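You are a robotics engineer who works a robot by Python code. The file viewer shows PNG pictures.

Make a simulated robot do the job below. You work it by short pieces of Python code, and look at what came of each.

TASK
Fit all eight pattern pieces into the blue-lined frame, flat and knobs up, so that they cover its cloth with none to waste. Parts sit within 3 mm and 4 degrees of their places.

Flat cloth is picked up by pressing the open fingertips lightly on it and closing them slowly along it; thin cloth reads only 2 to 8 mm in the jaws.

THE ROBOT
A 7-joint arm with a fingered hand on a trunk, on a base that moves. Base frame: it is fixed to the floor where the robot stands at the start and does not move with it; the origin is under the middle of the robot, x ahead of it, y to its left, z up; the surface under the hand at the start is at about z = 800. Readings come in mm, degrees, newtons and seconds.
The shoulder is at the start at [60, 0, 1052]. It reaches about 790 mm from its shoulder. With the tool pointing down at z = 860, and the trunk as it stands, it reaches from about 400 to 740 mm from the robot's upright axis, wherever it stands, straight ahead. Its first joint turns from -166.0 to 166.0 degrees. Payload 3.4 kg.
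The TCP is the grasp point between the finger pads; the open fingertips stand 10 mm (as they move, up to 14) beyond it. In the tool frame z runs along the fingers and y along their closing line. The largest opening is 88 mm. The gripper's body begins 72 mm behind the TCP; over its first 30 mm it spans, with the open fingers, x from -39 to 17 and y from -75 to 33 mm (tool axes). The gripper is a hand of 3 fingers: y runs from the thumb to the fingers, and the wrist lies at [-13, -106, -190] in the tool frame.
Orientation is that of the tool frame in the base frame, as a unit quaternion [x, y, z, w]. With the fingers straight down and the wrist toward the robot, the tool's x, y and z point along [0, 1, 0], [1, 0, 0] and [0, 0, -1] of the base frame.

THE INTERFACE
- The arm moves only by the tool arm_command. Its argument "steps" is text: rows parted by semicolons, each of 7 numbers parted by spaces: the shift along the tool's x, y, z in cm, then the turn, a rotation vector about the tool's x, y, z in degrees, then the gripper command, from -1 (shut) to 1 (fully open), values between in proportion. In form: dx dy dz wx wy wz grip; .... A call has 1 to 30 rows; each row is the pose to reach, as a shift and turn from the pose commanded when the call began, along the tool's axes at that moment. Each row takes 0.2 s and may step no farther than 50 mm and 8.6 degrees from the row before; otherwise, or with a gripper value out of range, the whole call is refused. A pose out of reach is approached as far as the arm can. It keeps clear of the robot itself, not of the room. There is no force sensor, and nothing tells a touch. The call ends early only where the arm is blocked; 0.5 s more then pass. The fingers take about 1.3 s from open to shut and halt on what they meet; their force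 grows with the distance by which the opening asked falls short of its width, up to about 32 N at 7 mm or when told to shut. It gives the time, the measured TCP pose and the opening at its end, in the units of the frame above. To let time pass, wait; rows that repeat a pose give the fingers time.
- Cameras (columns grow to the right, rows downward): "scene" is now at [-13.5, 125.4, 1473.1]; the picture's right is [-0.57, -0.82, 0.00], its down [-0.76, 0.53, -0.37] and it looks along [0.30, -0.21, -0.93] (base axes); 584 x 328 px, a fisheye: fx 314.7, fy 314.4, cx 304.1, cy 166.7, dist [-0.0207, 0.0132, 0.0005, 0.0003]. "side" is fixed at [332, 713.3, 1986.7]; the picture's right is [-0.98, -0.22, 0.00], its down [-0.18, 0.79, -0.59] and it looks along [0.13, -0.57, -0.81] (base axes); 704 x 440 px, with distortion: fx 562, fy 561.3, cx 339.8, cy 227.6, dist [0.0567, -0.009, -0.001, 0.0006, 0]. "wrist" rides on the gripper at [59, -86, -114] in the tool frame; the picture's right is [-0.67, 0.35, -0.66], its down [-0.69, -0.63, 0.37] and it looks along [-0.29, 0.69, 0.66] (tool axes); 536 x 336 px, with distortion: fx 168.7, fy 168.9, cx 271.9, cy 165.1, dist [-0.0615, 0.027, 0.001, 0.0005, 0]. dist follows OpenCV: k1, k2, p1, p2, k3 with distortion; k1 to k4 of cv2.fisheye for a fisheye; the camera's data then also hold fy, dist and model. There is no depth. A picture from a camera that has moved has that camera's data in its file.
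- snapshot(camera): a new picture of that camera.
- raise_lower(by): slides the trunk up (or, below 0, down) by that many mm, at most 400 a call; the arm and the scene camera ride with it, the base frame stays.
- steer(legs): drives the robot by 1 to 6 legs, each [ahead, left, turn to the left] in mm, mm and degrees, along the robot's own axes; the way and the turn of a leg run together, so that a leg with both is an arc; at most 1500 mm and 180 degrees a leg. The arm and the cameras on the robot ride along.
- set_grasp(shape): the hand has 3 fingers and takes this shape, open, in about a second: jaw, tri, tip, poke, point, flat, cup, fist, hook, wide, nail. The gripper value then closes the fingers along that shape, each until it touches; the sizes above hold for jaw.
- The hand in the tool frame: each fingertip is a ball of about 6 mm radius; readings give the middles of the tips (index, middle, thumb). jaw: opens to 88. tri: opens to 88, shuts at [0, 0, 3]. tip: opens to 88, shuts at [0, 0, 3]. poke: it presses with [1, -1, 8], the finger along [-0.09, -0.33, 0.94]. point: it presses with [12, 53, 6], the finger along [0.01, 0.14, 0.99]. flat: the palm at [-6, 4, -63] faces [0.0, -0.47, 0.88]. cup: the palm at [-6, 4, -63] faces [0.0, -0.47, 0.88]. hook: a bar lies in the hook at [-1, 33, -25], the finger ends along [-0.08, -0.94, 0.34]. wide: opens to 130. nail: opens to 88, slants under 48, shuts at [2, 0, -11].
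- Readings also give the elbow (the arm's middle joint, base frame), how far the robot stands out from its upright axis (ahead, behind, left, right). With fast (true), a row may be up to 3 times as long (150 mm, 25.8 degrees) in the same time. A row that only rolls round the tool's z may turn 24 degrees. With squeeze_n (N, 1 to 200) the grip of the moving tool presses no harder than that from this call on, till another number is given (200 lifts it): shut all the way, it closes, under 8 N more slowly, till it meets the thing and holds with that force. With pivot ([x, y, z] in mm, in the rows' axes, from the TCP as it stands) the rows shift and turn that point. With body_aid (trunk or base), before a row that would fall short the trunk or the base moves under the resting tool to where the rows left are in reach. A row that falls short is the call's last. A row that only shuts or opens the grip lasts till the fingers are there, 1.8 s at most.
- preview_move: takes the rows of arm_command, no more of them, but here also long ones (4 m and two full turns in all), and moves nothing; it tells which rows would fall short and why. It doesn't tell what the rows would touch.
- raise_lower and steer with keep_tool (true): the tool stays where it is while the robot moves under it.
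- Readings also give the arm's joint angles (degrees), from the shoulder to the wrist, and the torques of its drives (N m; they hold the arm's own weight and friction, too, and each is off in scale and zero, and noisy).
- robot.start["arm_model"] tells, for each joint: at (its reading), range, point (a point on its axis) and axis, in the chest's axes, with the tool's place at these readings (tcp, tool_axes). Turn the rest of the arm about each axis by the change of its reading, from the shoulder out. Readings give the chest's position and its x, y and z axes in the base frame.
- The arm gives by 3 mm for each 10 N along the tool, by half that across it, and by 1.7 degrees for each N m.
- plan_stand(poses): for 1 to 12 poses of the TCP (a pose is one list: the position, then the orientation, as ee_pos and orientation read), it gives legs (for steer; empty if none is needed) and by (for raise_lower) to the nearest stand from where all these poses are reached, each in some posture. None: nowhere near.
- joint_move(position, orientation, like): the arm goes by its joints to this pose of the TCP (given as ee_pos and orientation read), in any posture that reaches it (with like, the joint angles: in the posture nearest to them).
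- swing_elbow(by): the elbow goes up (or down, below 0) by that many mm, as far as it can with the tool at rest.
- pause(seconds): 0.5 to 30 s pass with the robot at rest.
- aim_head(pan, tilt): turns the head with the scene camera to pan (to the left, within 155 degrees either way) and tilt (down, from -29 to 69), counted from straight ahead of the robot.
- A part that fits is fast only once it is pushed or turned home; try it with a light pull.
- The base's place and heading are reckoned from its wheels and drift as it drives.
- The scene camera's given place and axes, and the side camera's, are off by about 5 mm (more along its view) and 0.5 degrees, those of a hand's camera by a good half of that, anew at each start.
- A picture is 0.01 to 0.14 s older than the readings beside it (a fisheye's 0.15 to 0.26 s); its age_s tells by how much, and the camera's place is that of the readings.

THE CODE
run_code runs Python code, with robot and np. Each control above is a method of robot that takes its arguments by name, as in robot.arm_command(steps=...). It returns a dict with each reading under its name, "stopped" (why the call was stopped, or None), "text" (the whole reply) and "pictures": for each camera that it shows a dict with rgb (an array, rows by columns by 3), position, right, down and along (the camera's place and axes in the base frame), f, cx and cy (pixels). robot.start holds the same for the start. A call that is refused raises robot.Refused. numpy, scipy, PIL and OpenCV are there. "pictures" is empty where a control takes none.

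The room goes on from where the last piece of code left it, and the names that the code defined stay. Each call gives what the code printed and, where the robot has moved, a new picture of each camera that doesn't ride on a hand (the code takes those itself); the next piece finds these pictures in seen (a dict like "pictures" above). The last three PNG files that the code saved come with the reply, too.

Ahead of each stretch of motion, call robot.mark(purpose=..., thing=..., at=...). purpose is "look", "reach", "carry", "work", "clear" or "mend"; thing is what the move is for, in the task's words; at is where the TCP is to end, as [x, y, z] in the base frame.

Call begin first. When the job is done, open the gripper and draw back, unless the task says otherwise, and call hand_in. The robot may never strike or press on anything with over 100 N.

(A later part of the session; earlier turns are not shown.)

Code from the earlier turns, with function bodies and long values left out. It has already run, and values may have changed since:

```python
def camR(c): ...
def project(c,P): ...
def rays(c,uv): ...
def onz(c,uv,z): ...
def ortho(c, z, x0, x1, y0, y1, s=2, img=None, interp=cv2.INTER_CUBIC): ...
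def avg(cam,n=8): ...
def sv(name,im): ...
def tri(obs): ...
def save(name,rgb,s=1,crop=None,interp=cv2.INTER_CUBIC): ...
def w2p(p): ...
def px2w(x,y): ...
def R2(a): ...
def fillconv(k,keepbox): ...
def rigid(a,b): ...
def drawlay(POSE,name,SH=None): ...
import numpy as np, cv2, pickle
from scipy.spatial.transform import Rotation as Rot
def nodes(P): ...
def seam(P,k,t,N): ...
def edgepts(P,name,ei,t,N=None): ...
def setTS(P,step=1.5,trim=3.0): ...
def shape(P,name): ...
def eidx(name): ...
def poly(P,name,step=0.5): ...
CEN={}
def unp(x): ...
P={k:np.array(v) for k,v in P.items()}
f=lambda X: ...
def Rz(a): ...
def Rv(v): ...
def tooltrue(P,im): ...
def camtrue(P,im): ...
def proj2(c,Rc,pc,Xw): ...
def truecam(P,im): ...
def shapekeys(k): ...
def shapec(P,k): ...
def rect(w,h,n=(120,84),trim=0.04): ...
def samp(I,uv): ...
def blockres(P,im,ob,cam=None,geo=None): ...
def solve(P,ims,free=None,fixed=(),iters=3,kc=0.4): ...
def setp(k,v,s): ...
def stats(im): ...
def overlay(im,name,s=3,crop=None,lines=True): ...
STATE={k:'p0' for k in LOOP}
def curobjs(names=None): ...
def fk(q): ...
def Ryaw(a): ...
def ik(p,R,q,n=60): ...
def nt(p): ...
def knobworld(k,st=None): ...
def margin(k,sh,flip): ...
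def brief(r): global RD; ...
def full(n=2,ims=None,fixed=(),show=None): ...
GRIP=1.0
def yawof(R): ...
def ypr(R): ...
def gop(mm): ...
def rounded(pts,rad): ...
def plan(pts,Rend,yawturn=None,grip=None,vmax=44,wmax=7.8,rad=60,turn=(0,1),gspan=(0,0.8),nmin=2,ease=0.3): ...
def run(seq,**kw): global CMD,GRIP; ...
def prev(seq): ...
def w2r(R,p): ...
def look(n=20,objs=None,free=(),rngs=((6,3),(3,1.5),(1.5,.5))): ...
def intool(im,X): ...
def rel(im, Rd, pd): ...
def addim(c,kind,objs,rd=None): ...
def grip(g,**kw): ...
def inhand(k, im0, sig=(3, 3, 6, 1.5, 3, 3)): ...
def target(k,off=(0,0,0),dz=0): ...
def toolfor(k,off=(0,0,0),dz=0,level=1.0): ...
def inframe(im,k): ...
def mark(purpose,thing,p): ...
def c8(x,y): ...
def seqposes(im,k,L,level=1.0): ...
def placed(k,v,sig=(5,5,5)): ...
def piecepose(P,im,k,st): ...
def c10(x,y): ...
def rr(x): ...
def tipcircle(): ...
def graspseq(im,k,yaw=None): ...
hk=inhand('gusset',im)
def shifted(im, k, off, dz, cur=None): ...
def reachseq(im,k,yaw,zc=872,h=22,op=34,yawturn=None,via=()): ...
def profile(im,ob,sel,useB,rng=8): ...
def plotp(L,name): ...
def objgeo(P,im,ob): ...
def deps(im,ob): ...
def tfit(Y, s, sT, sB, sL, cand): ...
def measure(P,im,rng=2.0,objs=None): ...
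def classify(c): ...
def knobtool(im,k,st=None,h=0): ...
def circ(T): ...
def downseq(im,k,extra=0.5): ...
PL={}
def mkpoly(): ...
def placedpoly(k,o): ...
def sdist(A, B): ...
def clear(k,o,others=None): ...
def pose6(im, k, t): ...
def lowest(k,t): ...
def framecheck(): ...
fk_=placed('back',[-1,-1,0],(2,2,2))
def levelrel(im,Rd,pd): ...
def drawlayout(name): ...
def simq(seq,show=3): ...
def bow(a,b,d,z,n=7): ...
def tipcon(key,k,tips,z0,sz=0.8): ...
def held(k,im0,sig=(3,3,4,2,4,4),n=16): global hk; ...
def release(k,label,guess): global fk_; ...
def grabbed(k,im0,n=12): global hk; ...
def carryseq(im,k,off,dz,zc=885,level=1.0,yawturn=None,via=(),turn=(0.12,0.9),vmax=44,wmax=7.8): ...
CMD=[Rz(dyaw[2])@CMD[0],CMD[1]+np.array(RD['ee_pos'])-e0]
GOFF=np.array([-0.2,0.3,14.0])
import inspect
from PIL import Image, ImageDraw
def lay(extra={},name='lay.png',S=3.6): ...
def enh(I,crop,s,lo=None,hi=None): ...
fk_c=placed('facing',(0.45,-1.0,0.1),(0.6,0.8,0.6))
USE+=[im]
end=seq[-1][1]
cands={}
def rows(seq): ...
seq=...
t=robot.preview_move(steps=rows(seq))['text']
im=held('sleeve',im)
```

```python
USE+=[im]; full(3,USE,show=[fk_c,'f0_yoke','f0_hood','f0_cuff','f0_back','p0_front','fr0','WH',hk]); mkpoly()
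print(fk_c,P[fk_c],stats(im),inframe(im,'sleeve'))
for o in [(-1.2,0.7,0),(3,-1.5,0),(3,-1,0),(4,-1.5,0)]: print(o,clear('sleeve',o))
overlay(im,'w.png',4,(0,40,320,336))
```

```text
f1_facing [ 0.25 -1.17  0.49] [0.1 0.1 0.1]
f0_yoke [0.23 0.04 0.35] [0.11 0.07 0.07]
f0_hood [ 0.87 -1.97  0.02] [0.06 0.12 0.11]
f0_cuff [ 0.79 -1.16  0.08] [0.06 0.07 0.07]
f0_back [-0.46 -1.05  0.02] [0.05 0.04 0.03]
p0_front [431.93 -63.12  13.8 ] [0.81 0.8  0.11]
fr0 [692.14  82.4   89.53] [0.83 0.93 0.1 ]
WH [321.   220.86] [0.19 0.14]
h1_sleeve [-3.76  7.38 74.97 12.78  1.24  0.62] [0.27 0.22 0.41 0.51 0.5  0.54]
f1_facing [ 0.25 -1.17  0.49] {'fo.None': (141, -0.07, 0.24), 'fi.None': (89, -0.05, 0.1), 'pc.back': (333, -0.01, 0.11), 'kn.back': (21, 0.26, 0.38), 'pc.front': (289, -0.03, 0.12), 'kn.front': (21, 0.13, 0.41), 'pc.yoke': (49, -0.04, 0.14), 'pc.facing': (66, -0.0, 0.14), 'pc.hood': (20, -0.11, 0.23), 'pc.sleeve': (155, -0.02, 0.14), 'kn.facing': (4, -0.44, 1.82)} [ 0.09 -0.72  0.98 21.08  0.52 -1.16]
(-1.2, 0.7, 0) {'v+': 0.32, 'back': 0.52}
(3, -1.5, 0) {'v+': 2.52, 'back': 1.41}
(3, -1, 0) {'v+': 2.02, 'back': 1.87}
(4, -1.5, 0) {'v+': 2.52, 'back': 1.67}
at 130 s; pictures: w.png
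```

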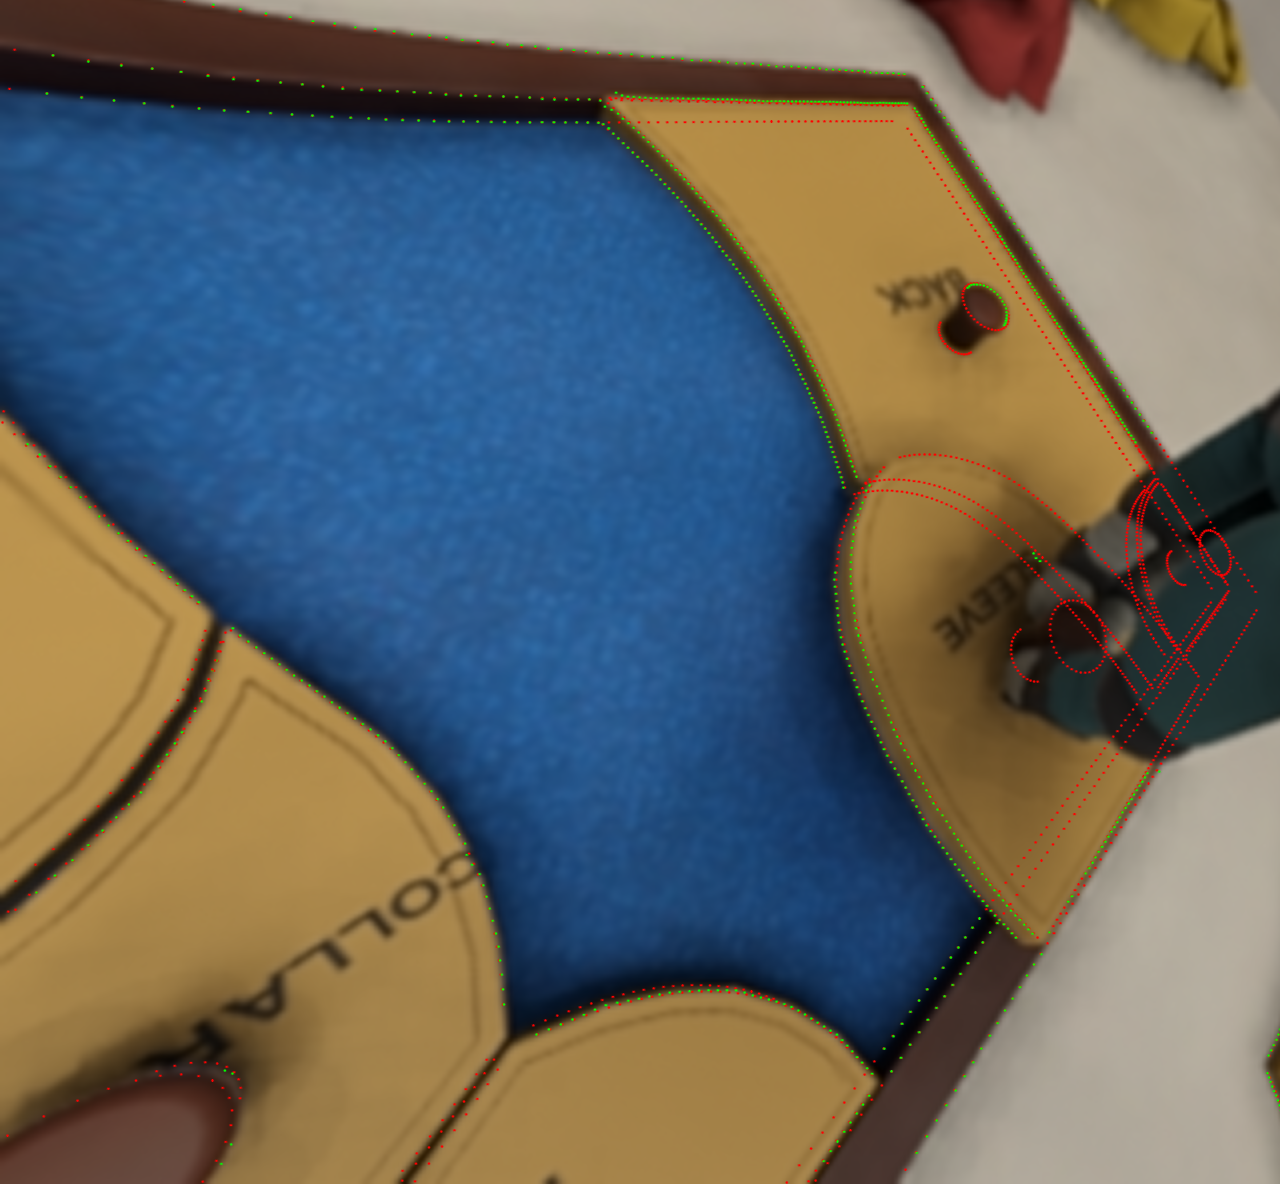

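```python
print(clear('sleeve',(5,-1.2,0)))
s=[pose6(im,'sleeve',t) for t in [(2.5,-1.1,0.4,16.5,0.2,-0.5),(4.6,-1.3,0,11,0,0),(4.8,-1.3,0,6,0,0),(4.0,-1.1,0,2.5,0,0)]]
run(s); im=held('sleeve',im); t=inframe(im,'sleeve'); print(lowest('sleeve',t),clear('sleeve',t[:3]))
overlay(im,'w.png',4,(120,80,380,336))
```

```text
{'v+': 2.22, 'back': 2.24}
t 131.1 stopped None pos [631.2, 39.0, 834.0] ypr [-75.06  -1.24   0.65] gap 7.0 q [-15.9, 55.2, -2.6, 82.1, 132.5, -53.0, -57.0] chest [75.0, 25.7, 1106.0] base [71.5, 24.8, 0.1]
   meas-cmd [ 2.81 -4.1  -1.03] [ 0.08 -0.02  0.2 ] tips [[5.7, 8.0, 2.9], [-8.9, 6.7, 3.5], [-1.0, -13.6, 2.8]]
img 63 [ 0.3   0.64 -0.68  0.1   0.04 -0.03] {'fo.None': (161, 0.0, 0.22), 'fi.None': (78, -0.05, 0.11), 'pc.back': (332, -0.04, 0.12), 'kn.back': (21, 0.22, 0.33), 'pc.front': (263, -0.07, 0.12), 'kn.front': (5, 0.52, 0.77), 'pc.yoke': (48, -0.02, 0.16), 'pc.facing': (69, -0.01, 0.18), 'kn.facing': (4, -0.35, 1.86), 'pc.hood': (19, -0.18, 0.27), 'pc.sleeve': (167, 0.01, 0.08)} 
held [-3.75  7.53 74.64 12.15  1.36  1.36] [0.18 0.11 0.28 0.41 0.42 0.36] knob [-1.07 -1.75  2.34] (array([-0.78, -1.83]), np.float64(11.8)) 
in frame [ 4.67 -1.25 -0.16  3.91  0.78 -0.04]
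(np.float64(3.1), np.float64(4.5)) {'v+': 2.14, 'back': 2.1}
at 131 s; pictures: scene, side, w.png
```

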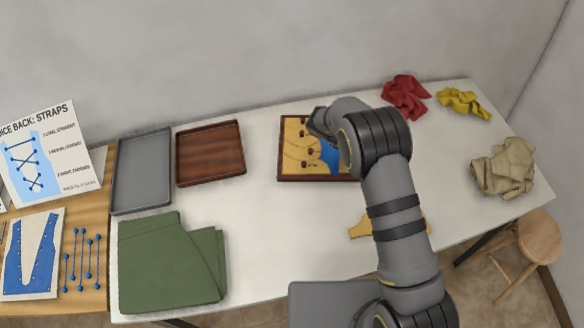

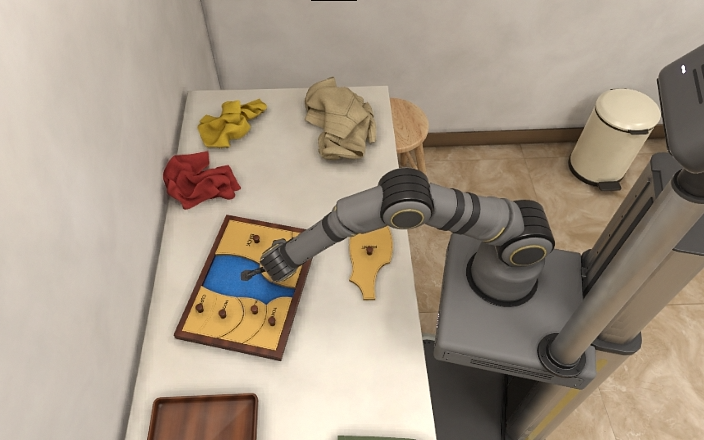

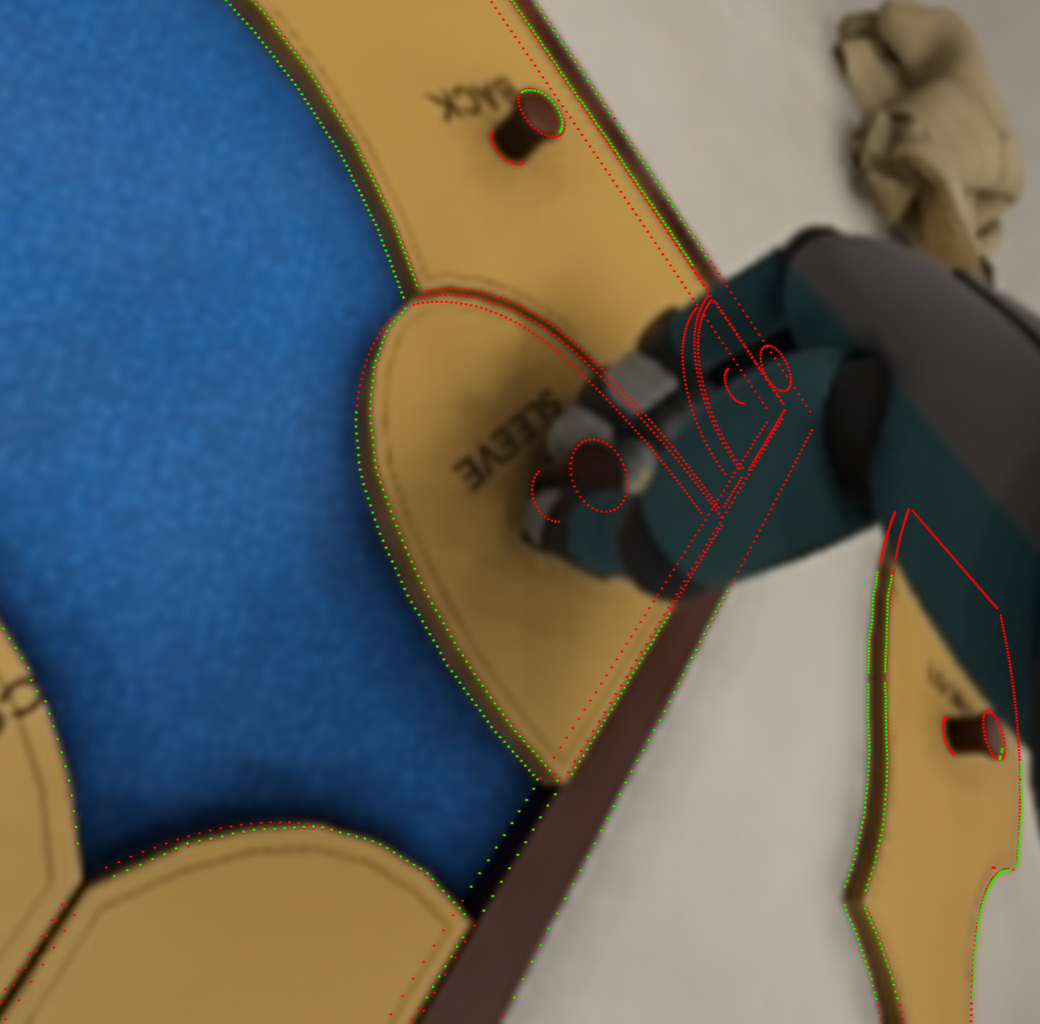

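```python
s=[pose6(im,'sleeve',t) for t in [(1.5,-0.1,0,2.4,0.3,0),(-1.4,0.6,0,1.2,0.1,0),(-1.4,0.6,0,0.5,0.1,0)]]
run(s); im=held('sleeve',im); t=inframe(im,'sleeve'); print(lowest('sleeve',t),clear('sleeve',t[:3]))
overlay(im,'w.png',4,(120,80,380,336))
```

```text
t 132.0 stopped None pos [631.1, 33.9, 832.8] ypr [-75.07  -1.46   1.43] gap 7.0 q [-15.9, 54.9, -3.3, 83.7, 131.4, -51.2, -55.4] chest [74.9, 25.7, 1106.0] base [71.5, 24.8, 0.1]
   meas-cmd [ 4.72 -3.16  1.1 ] [ 0.11 -0.15  0.04] tips [[5.7, 8.0, 2.9], [-8.9, 6.7, 3.5], [-1.0, -13.6, 2.8]]
img 64 [ 0.82  0.99  0.06  0.12  0.08 -0.05] {'fo.None': (159, -0.04, 0.2), 'fi.None': (79, -0.07, 0.13), 'pc.back': (332, -0.02, 0.1), 'kn.back': (21, 0.23, 0.34), 'pc.front': (228, -0.07, 0.12), 'kn.front': (9, 0.12, 0.37), 'pc.yoke': (44, -0.03, 0.19), 'pc.facing': (63, -0.02, 0.19), 'pc.hood': (9, -0.18, 0.27), 'pc.sleeve': (166, 0.02, 0.09)} 
held [-3.65  7.49 74.99 11.73  0.51  1.16] [0.19 0.12 0.28 0.43 0.43 0.38] knob [-0.97 -1.87  1.83] (array([-0.78, -1.83]), np.float64(11.8)) 
in frame [-1.12 -0.24  0.21  1.52 -0.54  0.81]
(np.float64(0.6), np.float64(2.4)) {'v+': 1.13, 'back': 0.44}
at 132 s; pictures: scene, side, w.png
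```

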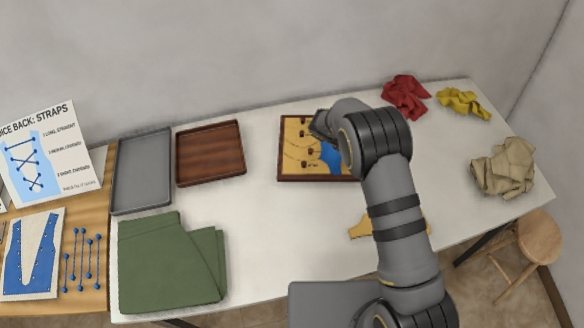

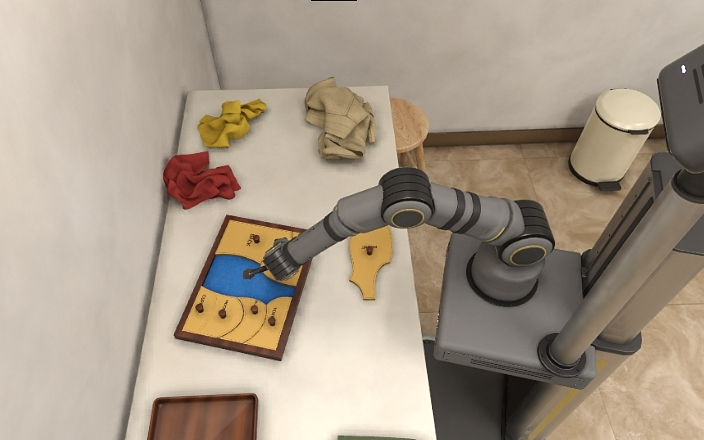

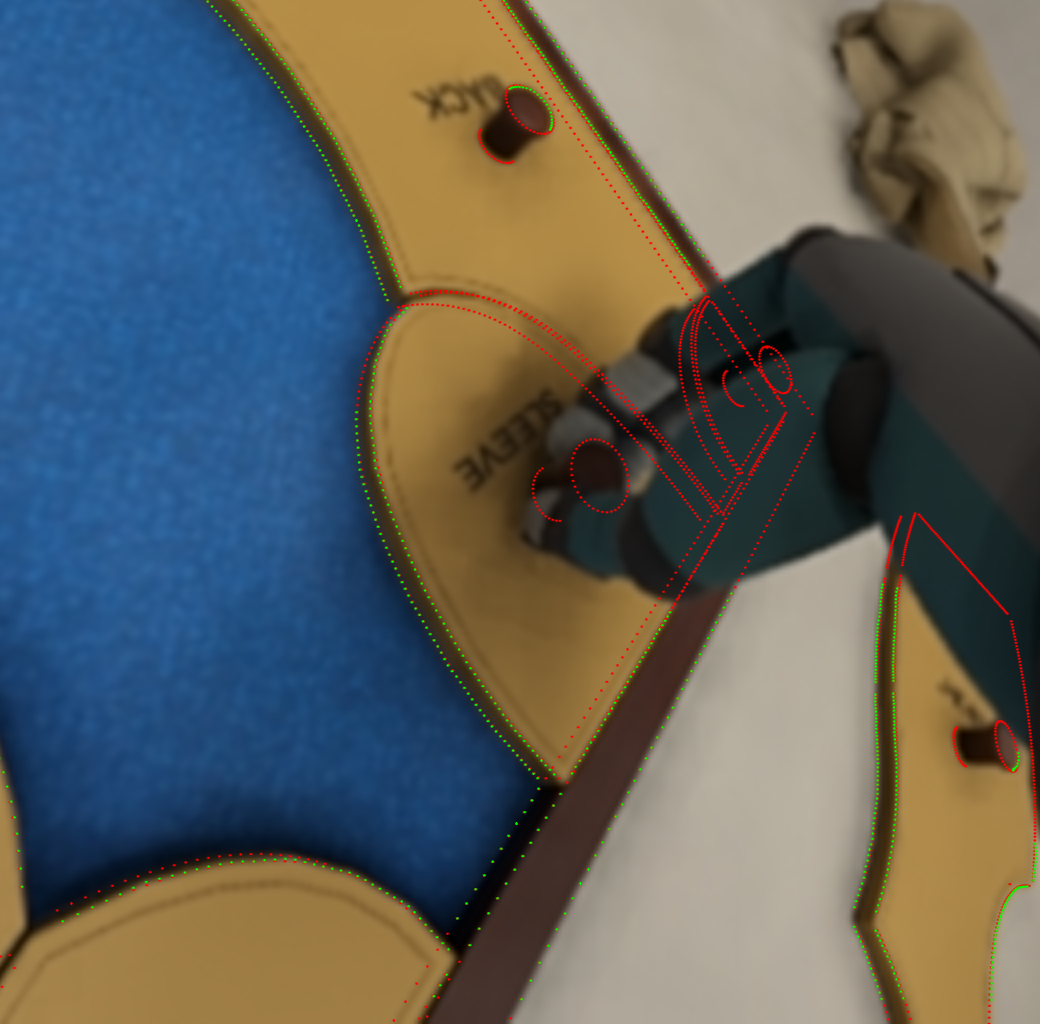

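```python
for so in [(-1.3,-0.1,0.2),(-1.3,0.7,0)]:
    print('sleeve',so)
    for o in [(0,0,0),(0,-0.5,0),(-0.3,-0.5,0),(0,-1,0),(0,1,0),(0,2,0),(0,3,0),(-0.3,0,0.2),(-0.3,0,-0.2)]: print('  ',o,clear('front',o,{'sleeve':so}))
```

```text
sleeve (-1.3, -0.1, 0.2)
   (0, 0, 0) {'v-': 1.02, 'v+': 0.97, 'back': 1.27, 'sleeve': 1.32, 'yoke': 1.17, 'facing': 1.5, 'hood': 1.83, 'cuff': 2.13}
   (0, -0.5, 0) {'v-': 0.52, 'v+': 1.47, 'back': 1.44, 'sleeve': 1.81, 'yoke': 1.3, 'facing': 1.54, 'hood': 1.87, 'cuff': 2.05}
   (-0.3, -0.5, 0) {'v-': 0.52, 'v+': 1.47, 'back': 1.16, 'sleeve': 1.74, 'yoke': 1.6, 'facing': 1.82, 'hood': 2.16, 'cuff': 2.34}
   (0, -1, 0) {'v-': 0.02, 'v+': 1.97, 'back': 1.62, 'sleeve': 2.3, 'yoke': 1.3, 'facing': 1.3, 'hood': 1.9, 'cuff': 1.96}
   (0, 1, 0) {'v-': 2.02, 'v+': -0.03, 'back': 0.93, 'sleeve': 0.36, 'yoke': 0.29, 'facing': 1.32, 'hood': 1.77, 'cuff': 2.3}
   (0, 2, 0) {'v-': 3.02, 'v+': -1.03, 'back': 0.59, 'sleeve': -0.61, 'yoke': -0.6, 'facing': 1.14, 'hood': 1.71, 'cuff': 2.48}
   (0, 3, 0) {'v-': 4.02, 'v+': -2.03, 'back': 0.25, 'sleeve': -1.58, 'yoke': -1.48, 'facing': 0.96, 'hood': 1.65, 'cuff': 2.64}
   (-0.3, 0, 0.2) {'v-': 0.84, 'v+': 0.95, 'back': 0.96, 'sleeve': 1.4, 'yoke': 1.28, 'facing': 1.85, 'hood': 2.13, 'cuff': 2.28}
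   (-0.3, 0, -0.2) {'v-': 0.9, 'v+': 0.94, 'back': 1.02, 'sleeve': 1.1, 'yoke': 1.14, 'facing': 1.71, 'hood': 2.14, 'cuff': 2.57}
sleeve (-1.3, 0.7, 0)
   (0, 0, 0) {'v-': 1.02, 'v+': 0.97, 'back': 1.27, 'sleeve': 2.16, 'yoke': 1.17, 'facing': 1.5, 'hood': 1.83, 'cuff': 2.13}
   (0, -0.5, 0) {'v-': 0.52, 'v+': 1.47, 'back': 1.44, 'sleeve': 2.37, 'yoke': 1.3, 'facing': 1.54, 'hood': 1.87, 'cuff': 2.05}
   (-0.3, -0.5, 0) {'v-': 0.52, 'v+': 1.47, 'back': 1.16, 'sleeve': 2.07, 'yoke': 1.6, 'facing': 1.82, 'hood': 2.16, 'cuff': 2.34}
   (0, -1, 0) {'v-': 0.02, 'v+': 1.97, 'back': 1.62, 'sleeve': 2.3, 'yoke': 1.3, 'facing': 1.3, 'hood': 1.9, 'cuff': 1.96}
   (0, 1, 0) {'v-': 2.02, 'v+': -0.03, 'back': 0.93, 'sleeve': 1.19, 'yoke': 0.29, 'facing': 1.32, 'hood': 1.77, 'cuff': 2.3}
   (0, 2, 0) {'v-': 3.02, 'v+': -1.03, 'back': 0.59, 'sleeve': 0.22, 'yoke': -0.6, 'facing': 1.14, 'hood': 1.71, 'cuff': 2.48}
   (0, 3, 0) {'v-': 4.02, 'v+': -2.03, 'back': 0.25, 'sleeve': -0.74, 'yoke': -1.48, 'facing': 0.96, 'hood': 1.65, 'cuff': 2.64}
   (-0.3, 0, 0.2) {'v-': 0.84, 'v+': 0.95, 'back': 0.96, 'sleeve': 1.65, 'yoke': 1.28, 'facing': 1.85, 'hood': 2.13, 'cuff': 2.28}
   (-0.3, 0, -0.2) {'v-': 0.9, 'v+': 0.94, 'back': 1.02, 'sleeve': 1.94, 'yoke': 1.14, 'facing': 1.71, 'hood': 2.14, 'cuff': 2.57}
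at 132 s; pictures: none, as the robot has not moved
```

```python
run([pose6(im,'sleeve',(-1.3,0.8,0,1.0,-0.3,0.5))])
im=release('sleeve','SLEEVE pattern piece',(-1.3,0.6,0))
overlay(im,'w.png',4,(120,80,380,336))
full(2,USE,show=[fk_,fk_c,'f0_yoke','f0_hood','f0_cuff','f0_back','p0_front','fr0','WH']); mkpoly()
print(clear('front',(0,0,0)))
```

```text
t 132.7 stopped None pos [628.7, 32.7, 831.6] ypr [-75.54  -1.1    1.36] gap 7.5 q [-15.6, 54.9, -3.0, 83.5, 131.9, -51.5, -55.7] chest [75.1, 25.7, 1106.0] base [71.5, 24.8, 0.1]
   meas-cmd [ 3.33 -4.1   0.48] [ 0.14 -0.22 -0.22] tips [[5.7, 8.0, 2.9], [-8.9, 6.7, 3.5], [-1.0, -13.6, 2.8]]
t 134.3 stopped None pos [628.6, 33.3, 830.7] ypr [-75.54  -1.21   1.35] gap 31.5 q [-15.7, 55.0, -3.1, 83.6, 131.8, -51.4, -55.5] chest [74.9, 25.7, 1106.0] base [71.4, 24.8, 0.1]
   meas-cmd [ 3.23 -3.5  -0.42] [ 0.02 -0.24 -0.22] tips [[5.2, 21.2, 3.4], [-10.5, 20.2, 2.6], [0.2, -23.2, 2.3]]
img 65 corr [-1.2  -0.73 -0.31  0.03  0.05 -0.01] {'fo.None': (153, 0.02, 0.23), 'fi.None': (76, -0.06, 0.1), 'pc.back': (332, -0.02, 0.11), 'kn.back': (21, 0.27, 0.4), 'pc.front': (229, -0.08, 0.14), 'kn.front': (5, 0.11, 0.16), 'pc.sleeve': (161, -0.01, 0.13), 'kn.sleeve': (23, 0.34, 0.51), 'pc.yoke': (45, -0.03, 0.16), 'pc.facing': (62, -0.03, 0.19), 'pc.hood': (8, -0.17, 0.25)}
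sleeve [-1.4   0.54  0.29] {'v+': 0.3, 'back': 0.12}
f0_sleeve [-1.38  0.54  0.28] [0.09 0.07 0.1 ]
f1_facing [ 0.23 -1.2   0.53] [0.09 0.09 0.08]
f0_yoke [0.23 0.02 0.34] [0.11 0.06 0.06]
f0_hood [ 0.84 -2.01  0.05] [0.05 0.11 0.1 ]
f0_cuff [ 0.78 -1.16  0.07] [0.06 0.07 0.07]
f0_back [-0.49 -1.05  0.01] [0.05 0.03 0.03]
p0_front [431.97 -63.17  13.82] [0.8  0.8  0.11]
fr0 [692.15  82.32  89.54] [0.83 0.93 0.1 ]
WH [320.97 220.85] [0.19 0.14]
{'v-': 1.02, 'v+': 0.99, 'back': 1.28, 'sleeve': 1.93, 'yoke': 1.15, 'facing': 1.49, 'hood': 1.79, 'cuff': 2.12}
at 134 s; pictures: scene, side, w.png
```

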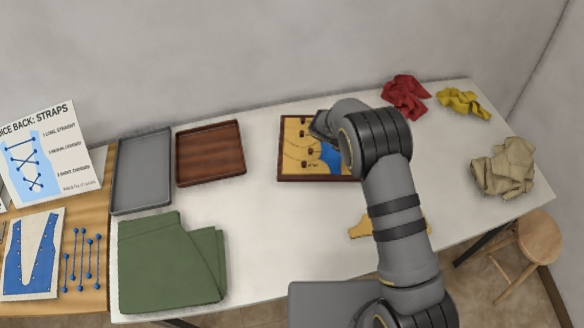

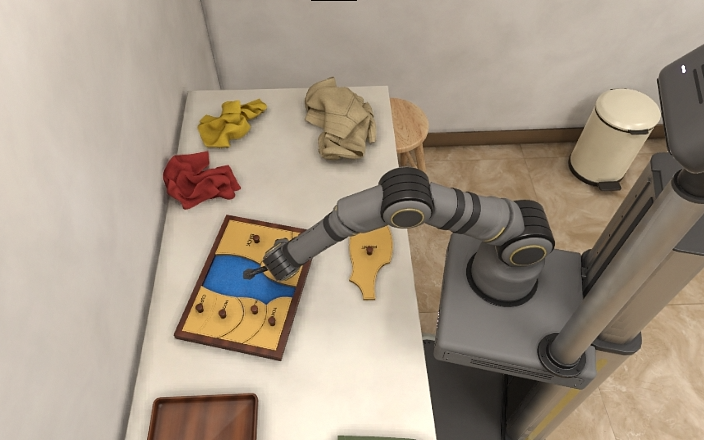

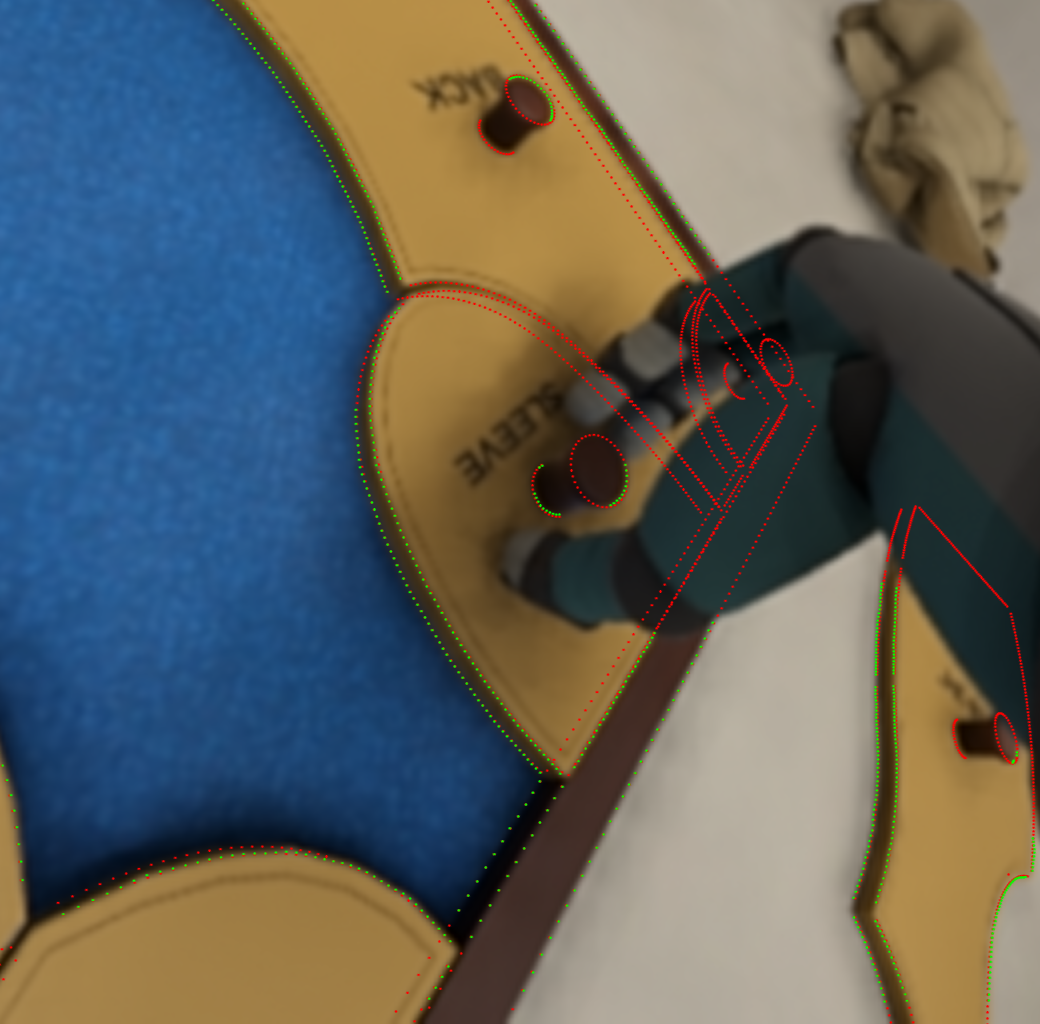

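```python
print(P['kn_front']-CEN['front'],P['kn_back']-CEN['back'],knobworld('front'),target('front')[1])
A=PL['front']-CEN['front']; print(A.min(0),A.max(0))
for yw in (-86,-75,-100):
    seq=reachseq(im,'front',yw,zc=880); prev(seq); simq(seq,4)
```

```text
[-2.12  1.29] [0.6  2.54] [429.61 -62.43 805.61] [713.91  85.93 817.73]
[-62.95 -87.68] [ 51.43 131.16]
9 every row is in reach
fingertips at the last pose, as now bent (base frame): [[438.0, -82.0, 838.0], [423.0, -83.0, 838.0], [430.0, -38.0, 839.0]]
    [-16.  53.  -3.  85. 132. -52. -56.]
    [-16.  30.  -7. 118. 129. -46. -47.]
    [-17.  29. -13. 135. 117. -35. -30.]
9 every row is in reach
fingertips at the last pose, as now bent (base frame): [[442.0, -80.0, 838.0], [427.0, -84.0, 838.0], [425.0, -39.0, 839.0]]
    [-16.  53.  -3.  86. 132. -52. -56.]
    [-17.  28.  -8. 121. 124. -42. -48.]
    [-19.  27. -15. 140. 103. -30. -26.]
9 every row is in reach
fingertips at the last pose, as now bent (base frame): [[433.0, -83.0, 838.0], [418.0, -80.0, 838.0], [435.0, -39.0, 839.0]]
    [-16.  53.  -3.  85. 132. -52. -56.]
    [-15.  32.  -6. 114. 134. -51. -45.]
    [-15.  31. -11. 129. 131. -42. -32.]
at 134 s; pictures: scene, side
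```

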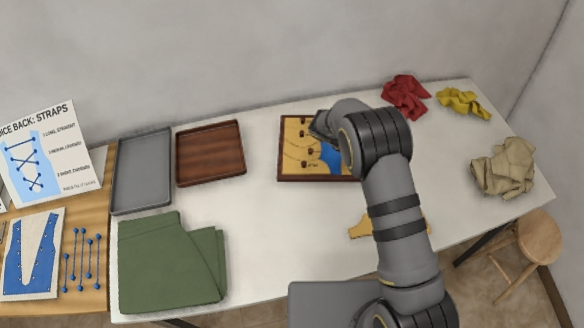

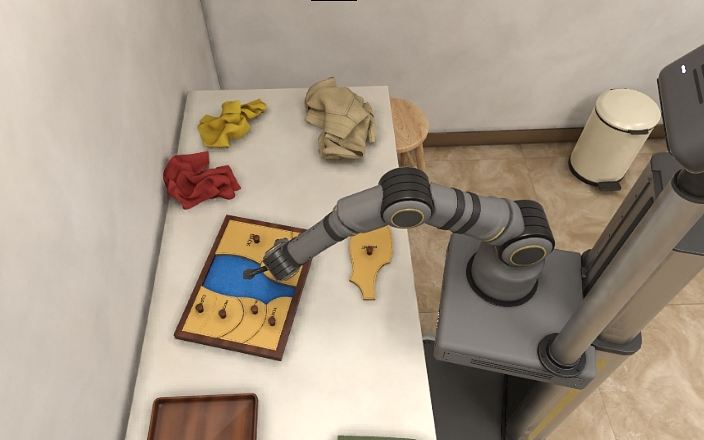

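```python
sv=list(CMD); rot=P['fr0'][2]-P['p0_front'][2]; print(rot)
for yw,d in ((-86,(0,0,0)),(-86,(-40,40,0)),(-75,(0,0,0)),(-65,(0,0,0)),(-100,(0,0,0)),(-115,(0,0,0))):
    s1=reachseq(im,'front',yw,zc=880); CMD=[s1[-1][0],s1[-1][1]-[0,0,22]]
    e=target('front')[1]+[0,0,14+20]; a=CMD[1].copy(); a[2]=890; b=e.copy(); b[2]=890
    s2=plan([a]+(bow(a,b,d,890) if any(d) else [])+[b,e],Ryaw(yw+rot),rad=45,turn=(.1,.85),vmax=44); s0=[(CMD[0],CMD[1],GRIP)]; CMD=list(sv)
    s=s1+s0+s2; print(yw,d,len(s),robot.preview_move(steps=rows(s[-30:]))['text'].split('\n')[0]); simq(s,3)
CMD=list(sv)
```

```text
75.72138552693283
-86 (0, 0, 0) 25 every row is in reach
    [-16.  53.  -3.  85. 132. -52. -56.]
    [-16.  36.  -5. 108. 131. -49. -51.]
    [-16.  22. -11. 135. 122. -40. -38.]
    [-18.  34. -14. 134. 114. -33. -25.]
    [-18.  23. -14. 138. 114. -35. -34.]
    [-17.  23. -11. 129. 110. -31. -53.]
    [-13.  32.  -5. 111. 110. -23. -74.]
    [   1.   46.   11.   87.  119.  -20. -110.]
    [  -1.   54.   10.   81.  117.  -19. -110.]
-86 (-40, 40, 0) 25 every row is in reach
    [-16.  53.  -3.  85. 132. -52. -56.]
    [-16.  36.  -5. 108. 131. -49. -51.]
    [-16.  22. -11. 135. 122. -40. -38.]
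    [-18.  34. -14. 134. 114. -33. -25.]
    [-18.  22. -14. 139. 114. -35. -35.]
    [-22.  20.  -7. 133. 112. -35. -47.]
    [-19.  31.  -4. 114. 109. -27. -68.]
    [  -0.   46.   11.   87.  119.  -21. -109.]
    [  -1.   54.   10.   81.  118.  -19. -110.]
-75 (0, 0, 0) 25 every row is in reach
    [-16.  53.  -3.  86. 132. -52. -56.]
    [-16.  34.  -6. 111. 128. -46. -52.]
    [-18.  20. -14. 139. 111. -35. -37.]
    [-20.  33. -16. 138.  98. -28. -19.]
    [-19.  21. -16. 143.  99. -30. -31.]
    [-19.  21. -14. 132.  97. -24. -51.]
    [-13.  31.  -9. 114. 101. -13. -76.]
    [  10.   47.   20.   88.  119.  -17. -125.]
    [   8.   55.   18.   81.  117.  -15. -125.]
-65 (0, 0, 0) 25 every row is in reach
    [-16.  53.  -3.  86. 132. -52. -56.]
    [-16.  33.  -6. 113. 125. -43. -53.]
    [-19.  18. -16. 143.  99. -30. -35.]
    [-19.  32. -16. 142.  79. -27. -10.]
    [-19.  19. -19. 146.  82. -26. -25.]
    [-19.  19. -18. 135.  79. -17. -44.]
    [-19.  32. -19. 115.  74.  -2. -55.]
    [-20.  49. -23.  87.  65.  18. -57.]
    [-17.  56. -20.  80.  67.  18. -60.]
-100 (0, 0, 0) 25 every row is in reach
    [-16.  53.  -3.  85. 132. -52. -56.]
    [-16.  37.  -5. 105. 134. -53. -49.]
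    [-14.  25. -10. 129. 133. -46. -37.]
    [-15.  36. -11. 128. 130. -39. -29.]
    [-15.  26. -11. 132. 128. -42. -36.]
    [-16.  26.  -8. 123. 122. -40. -52.]
    [-14.  35.  -3. 106. 119. -34. -70.]
    [ -6.  48.   6.  84. 121. -29. -97.]
    [ -7.  55.   5.  77. 120. -28. -97.]
-115 (0, 0, 0) 25 every row is in reach
    [-16.  53.  -3.  85. 132. -52. -56.]
    [-15.  39.  -4. 102. 138. -57. -47.]
    [-12.  28.  -9. 123. 143. -53. -35.]
    [-12.  39.  -9. 121. 142. -46. -29.]
    [-13.  29.  -9. 126. 140. -49. -34.]
    [-15.  30.  -6. 116. 133. -50. -48.]
    [-14.  39.  -2.  99. 127. -45. -65.]
    [-10.  51.   4.  78. 126. -41. -87.]
    [-11.  59.   4.  71. 125. -39. -88.]
at 134 s; pictures: scene, side
```

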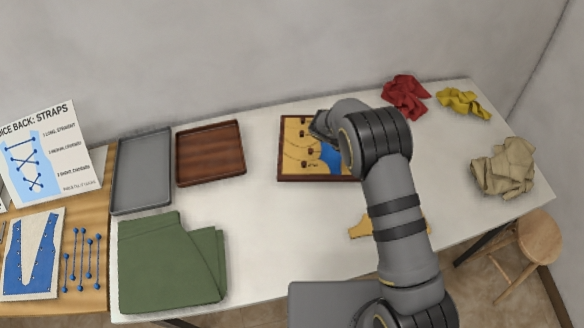

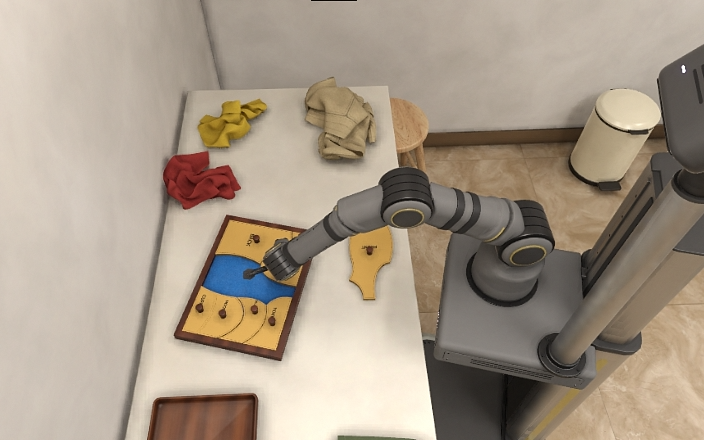

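```python
seq=reachseq(im,'front',-108,zc=880); seq=plan([np.r_[CMD[1][:2],882],np.r_[seq[-1][1][:2],882],seq[-1][1]],seq[-1][0],grip=gop(34),rad=30,turn=(0.15,0.9),gspan=(0.2,0.7),vmax=38)
prev(seq); print([s[1].round(0) for s in seq[:4]])
mark('reach','FRONT pattern piece',seq[-1][1]-[0,0,22]); run(seq)
im=look(); print(knobtool(im,'front')); overlay(im,'w.png',2.5)
```

```text
11 every row is in reach
fingertips at the last pose, as now bent (base frame): [[430.0, -83.0, 838.0], [415.0, -78.0, 838.0], [438.0, -40.0, 839.0]]
[array([625.,  37., 838.]), array([625.,  37., 855.]), array([613.,  31., 879.]), array([581.,  15., 882.])]
t 137.0 stopped None pos [430.4, -61.7, 840.5] ypr [-107.83   -0.36   -0.06] gap 34.0 q [-13.4, 33.5, -10.5, 125.1, 138.3, -45.5, -32.3] chest [73.7, 25.5, 1105.5] base [71.5, 24.8, 0.1]
   meas-cmd [ 0.65 -3.16 -2.33] [-0.28 -0.01 -0.17] tips [[5.1, 21.9, 4.8], [-9.9, 22.3, 3.1], [0.0, -24.3, 1.3]]
img 66 corr [ 0.48  1.19  0.18 -0.   -0.05  0.12] {'fo.None': (23, -0.17, 0.58), 'pc.front': (239, -0.08, 0.16), 'kn.front': (22, 0.08, 0.25), 'pc.gusset': (30, -0.08, 0.12)}
[ 2.7   0.71 34.82]
Traceback (most recent call last):
  File "code97", line 4, in <module>
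    im=look(); print(knobtool(im,'front')); overlay(im,'w.png',2.5)
                                            ~~~~~~~^^^^^^^^^^^^^^^^
TypeError: 'list' object is not callable
at 137 s; pictures: scene, side
```

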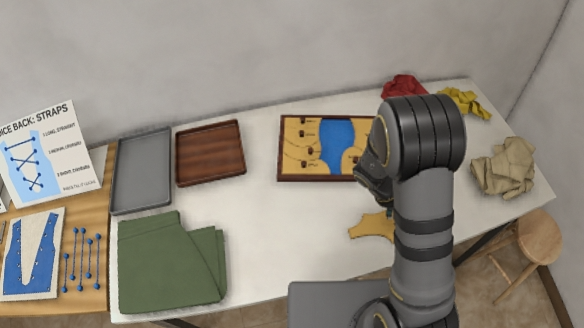

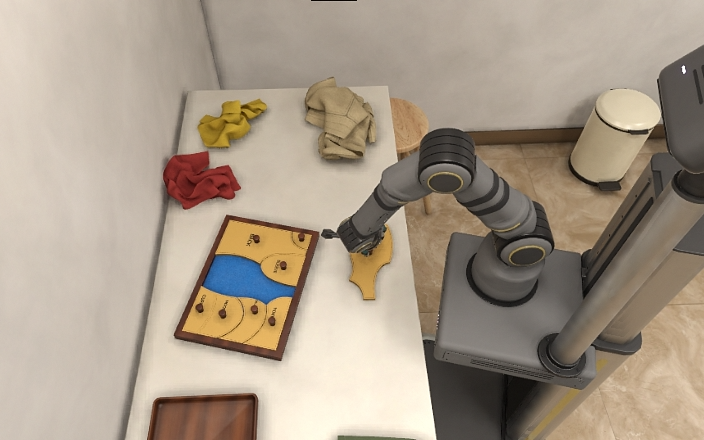

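```python
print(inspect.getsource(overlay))
import types
for n in ('sv','save','rot','end','cands','lay','enh','am'): print(n,type(globals().get(n)))
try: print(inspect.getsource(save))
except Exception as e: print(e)
```

```text
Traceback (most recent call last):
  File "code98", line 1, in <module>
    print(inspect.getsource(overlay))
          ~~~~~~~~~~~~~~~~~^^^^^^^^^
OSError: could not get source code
at 137 s; pictures: none, as the robot has not moved
```

```python
import dis
ins=[(i.opname,i.argrepr) for i in dis.get_instructions(overlay)]; print(ins[-10:])
def sv(a,b):
    if isinstance(a,str): a,b=b,a
    (a if isinstance(a,Image.Image) else Image.fromarray(np.clip(np.asarray(a),0,255).astype(np.uint8))).save(b)
USE+=[im]; full(2,USE,show=['p0_front','kn_front','fr0','WH','f0_sleeve']); mkpoly()
print(knobtool(im,'front'),stats(im)); overlay(im,'w.png',2.5)
```

```text
[('CALL', ''), ('BUILD_SLICE', ''), ('BUILD_TUPLE', ''), ('BINARY_SUBSCR', ''), ('STORE_FAST', 'I'), ('LOAD_GLOBAL', 'sv + NULL'), ('LOAD_FAST_LOAD_FAST', 'name, I'), ('CALL', ''), ('POP_TOP', ''), ('RETURN_CONST', 'None')]
p0_front [431.95 -63.2   13.82] [0.8  0.8  0.11]
kn_front [  1.74 -20.45] [0.11 0.12]
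fr0 [692.09  82.26  89.53] [0.83 0.93 0.1 ]
WH [321.   220.86] [0.19 0.14]
f0_sleeve [-1.39  0.55  0.24] [0.09 0.07 0.1 ]
[ 2.8   0.66 34.79] {'fo.None': (24, -0.08, 0.38), 'pc.front': (241, -0.04, 0.1), 'kn.front': (22, 0.08, 0.2), 'pc.gusset': (30, -0.06, 0.1)}
at 137 s; pictures: w.png
```

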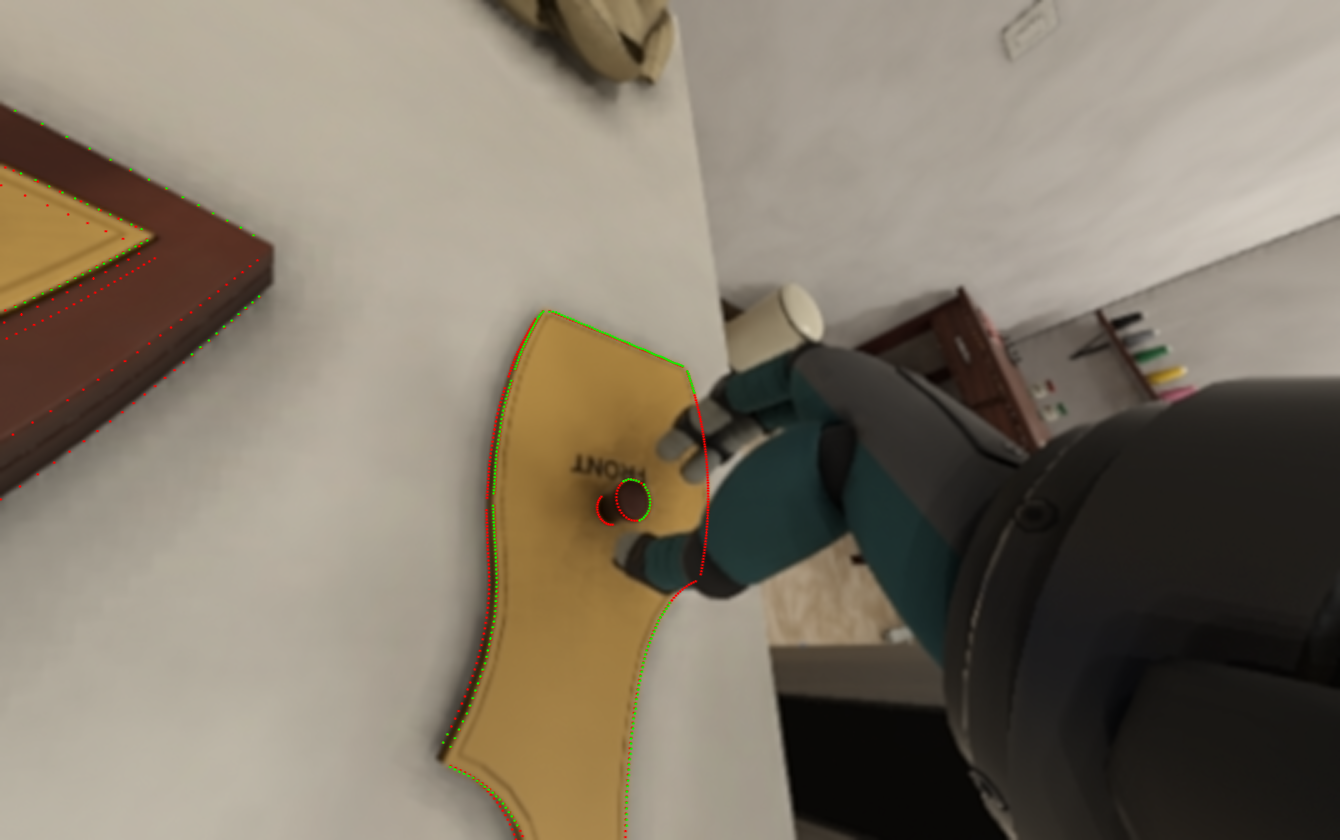

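```python
seq=downseq(im,'front',0.3); run(seq); im=look(); print(knobtool(im,'front'))
```

```text
t 138.0 stopped None pos [433.1, -62.4, 821.1] ypr [-107.83    0.08   -0.24] gap 34.0 q [-12.7, 37.8, -10.4, 123.3, 137.6, -43.0, -31.0] chest [73.8, 25.5, 1105.5] base [71.5, 24.8, 0.1]
   meas-cmd [ 0.62 -2.49 -1.25] [ 0.01  0.05 -0.17] tips [[5.1, 21.9, 4.8], [-9.9, 22.3, 3.1], [0.0, -24.3, 1.3]]
img 67 corr [ 1.14 -0.55  1.61 -0.06 -0.21  0.09] {'fo.None': (12, -0.27, 0.4), 'pc.front': (276, -0.04, 0.13), 'kn.front': (12, 0.03, 0.15), 'pc.gusset': (24, -0.06, 0.1)}
[-0.42 -0.04 15.04]
at 138 s; pictures: scene, side
```

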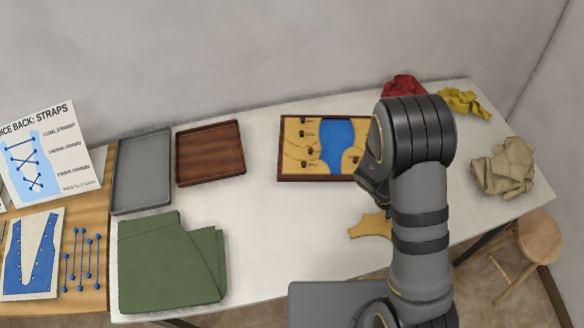

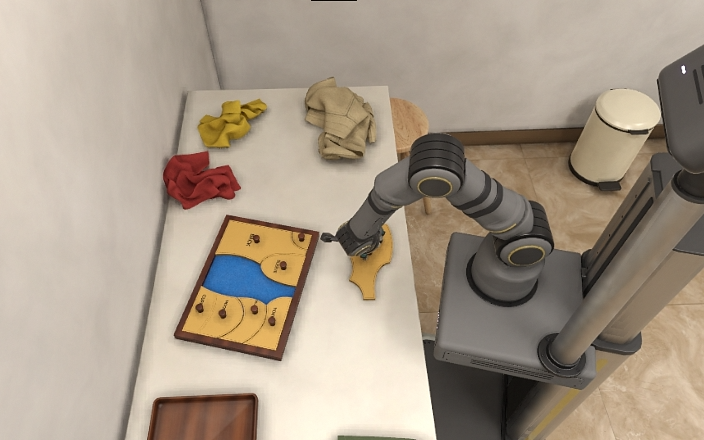

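```python
d=(knobtool(im,'front')-GOFF)*[1,.75,0.7]; p=CMD[1]+CMD[0]@d; print(d)
run([(CMD[0],p,GRIP),(CMD[0],p,-1)],squeeze_n=5); im=grabbed('front',im)
seq=carryseq(im,'front',(0,1,0),24,zc=895,level=0,turn=(.14,.8),vmax=38,wmax=7.5); print(yawof(seq[-1][0]),seq[-1][1]); prev(seq); simq(seq,3)
```

```text
[-0.22 -0.26  0.72]
t 139.9 stopped None pos [433.1, -62.3, 821.1] ypr [-107.83    0.08   -0.24] gap 4.6 q [-12.7, 37.8, -10.4, 123.3, 137.6, -43.0, -31.0] chest [73.8, 25.5, 1105.5] base [71.5, 24.8, 0.1]
   meas-cmd [ 0.75 -2.7  -0.53] [ 0.01  0.05 -0.17] tips [[5.1, 5.6, 4.6], [-10.0, 7.6, 2.7], [0.0, -14.3, 3.3]]
img 68 [ 1.72 -0.83  1.03 -0.01 -0.07 -0.01] {'fo.None': (12, -0.09, 0.14), 'pc.front': (283, 0.01, 0.09), 'pc.gusset': (24, 0.02, 0.09)} 
held [-0.39  2.92 32.07 14.95 -0.25 -0.16] knob in tool [-2.84 -2.95  4.96] (array([-3.69, -2.75]), np.float64(12.1))
-32.20047478768673 [716.7   89.12 858.2 ]
18 every row is in reach
fingertips at the last pose, as now bent (base frame): [[726.0, 87.0, 854.0], [719.0, 73.0, 854.0], [707.0, 93.0, 855.0]]
    [-13.  30. -10. 126. 138. -47. -34.]
    [-15.  25.  -7. 122. 132. -48. -47.]
    [-15.  31.  -5. 112. 125. -43. -59.]
    [-12.  39.  -1.  98. 122. -36. -76.]
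    [ -8.  51.   6.  78. 124. -36. -94.]
    [ -9.  57.   5.  73. 123. -35. -93.]
at 140 s; pictures: scene, side
```

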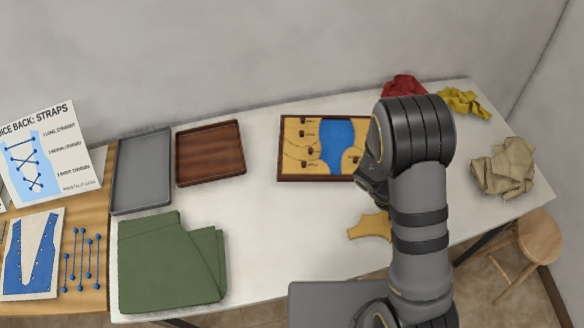

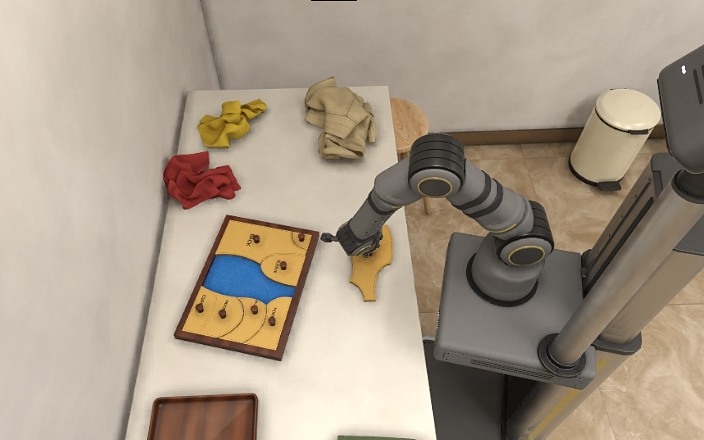

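```python
kb=knobtool(im,'front'); Rp,pp=piecepose(P,im,'front',STATE['front']); print(kb,pp,yawof(Rp) if False else np.degrees(np.arctan2(Rp[1,0],Rp[0,0])))
d=(kb-np.array([0.7,-0.3,14.2]))*[1,1,0.6]; p=CMD[1]+CMD[0]@d; print(d)
mark('mend','FRONT pattern piece',p)
run([(CMD[0],CMD[1],gop(26)),(CMD[0],p,gop(26)),(CMD[0],p,gop(26))])
q=P['p0_front'].copy(); q[:2]=pp[:2]; q[2]=np.degrees(np.arctan2(Rp[1,0],Rp[0,0])); print(P['p0_front'],q)
setp('p1_front',q,(2,2,2)); STATE['front']='p1'
im=look(free=['p1_front'],rngs=((3,1.5),(2,1),(1.5,.5),(1.2,.4))); print(P['p1_front'],knobtool(im,'front'))
```

```text
[-2.81 -2.9  14.96] [431.09 -59.97 805.19] 14.071625465570484
[-3.51 -2.6   0.45]
t 141.9 stopped None pos [432.0, -59.0, 819.9] ypr [-107.83    0.08   -0.24] gap 27.1 q [-13.1, 37.8, -10.2, 123.5, 137.6, -43.0, -30.4] chest [73.7, 25.5, 1105.5] base [71.5, 24.8, 0.1]
   meas-cmd [ 2.2  -2.95 -1.29] [ 0.01  0.05 -0.17] tips [[5.4, 19.7, 3.1], [-9.6, 19.1, 3.1], [0.3, -20.3, 2.1]]
[431.95 -63.2   13.82] [431.09 -59.97  14.07]
img 69 corr [ 0.86  0.11 -0.57 -0.05 -0.03  0.04] {'fo.None': (12, -0.12, 0.18), 'pc.front': (278, 0.01, 0.12), 'kn.front': (9, 0.14, 0.21), 'pc.gusset': (24, 0.01, 0.08)}
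[429.71 -58.38  14.12] [-1.91 -1.49 14.  ]
at 142 s; pictures: scene, side
```

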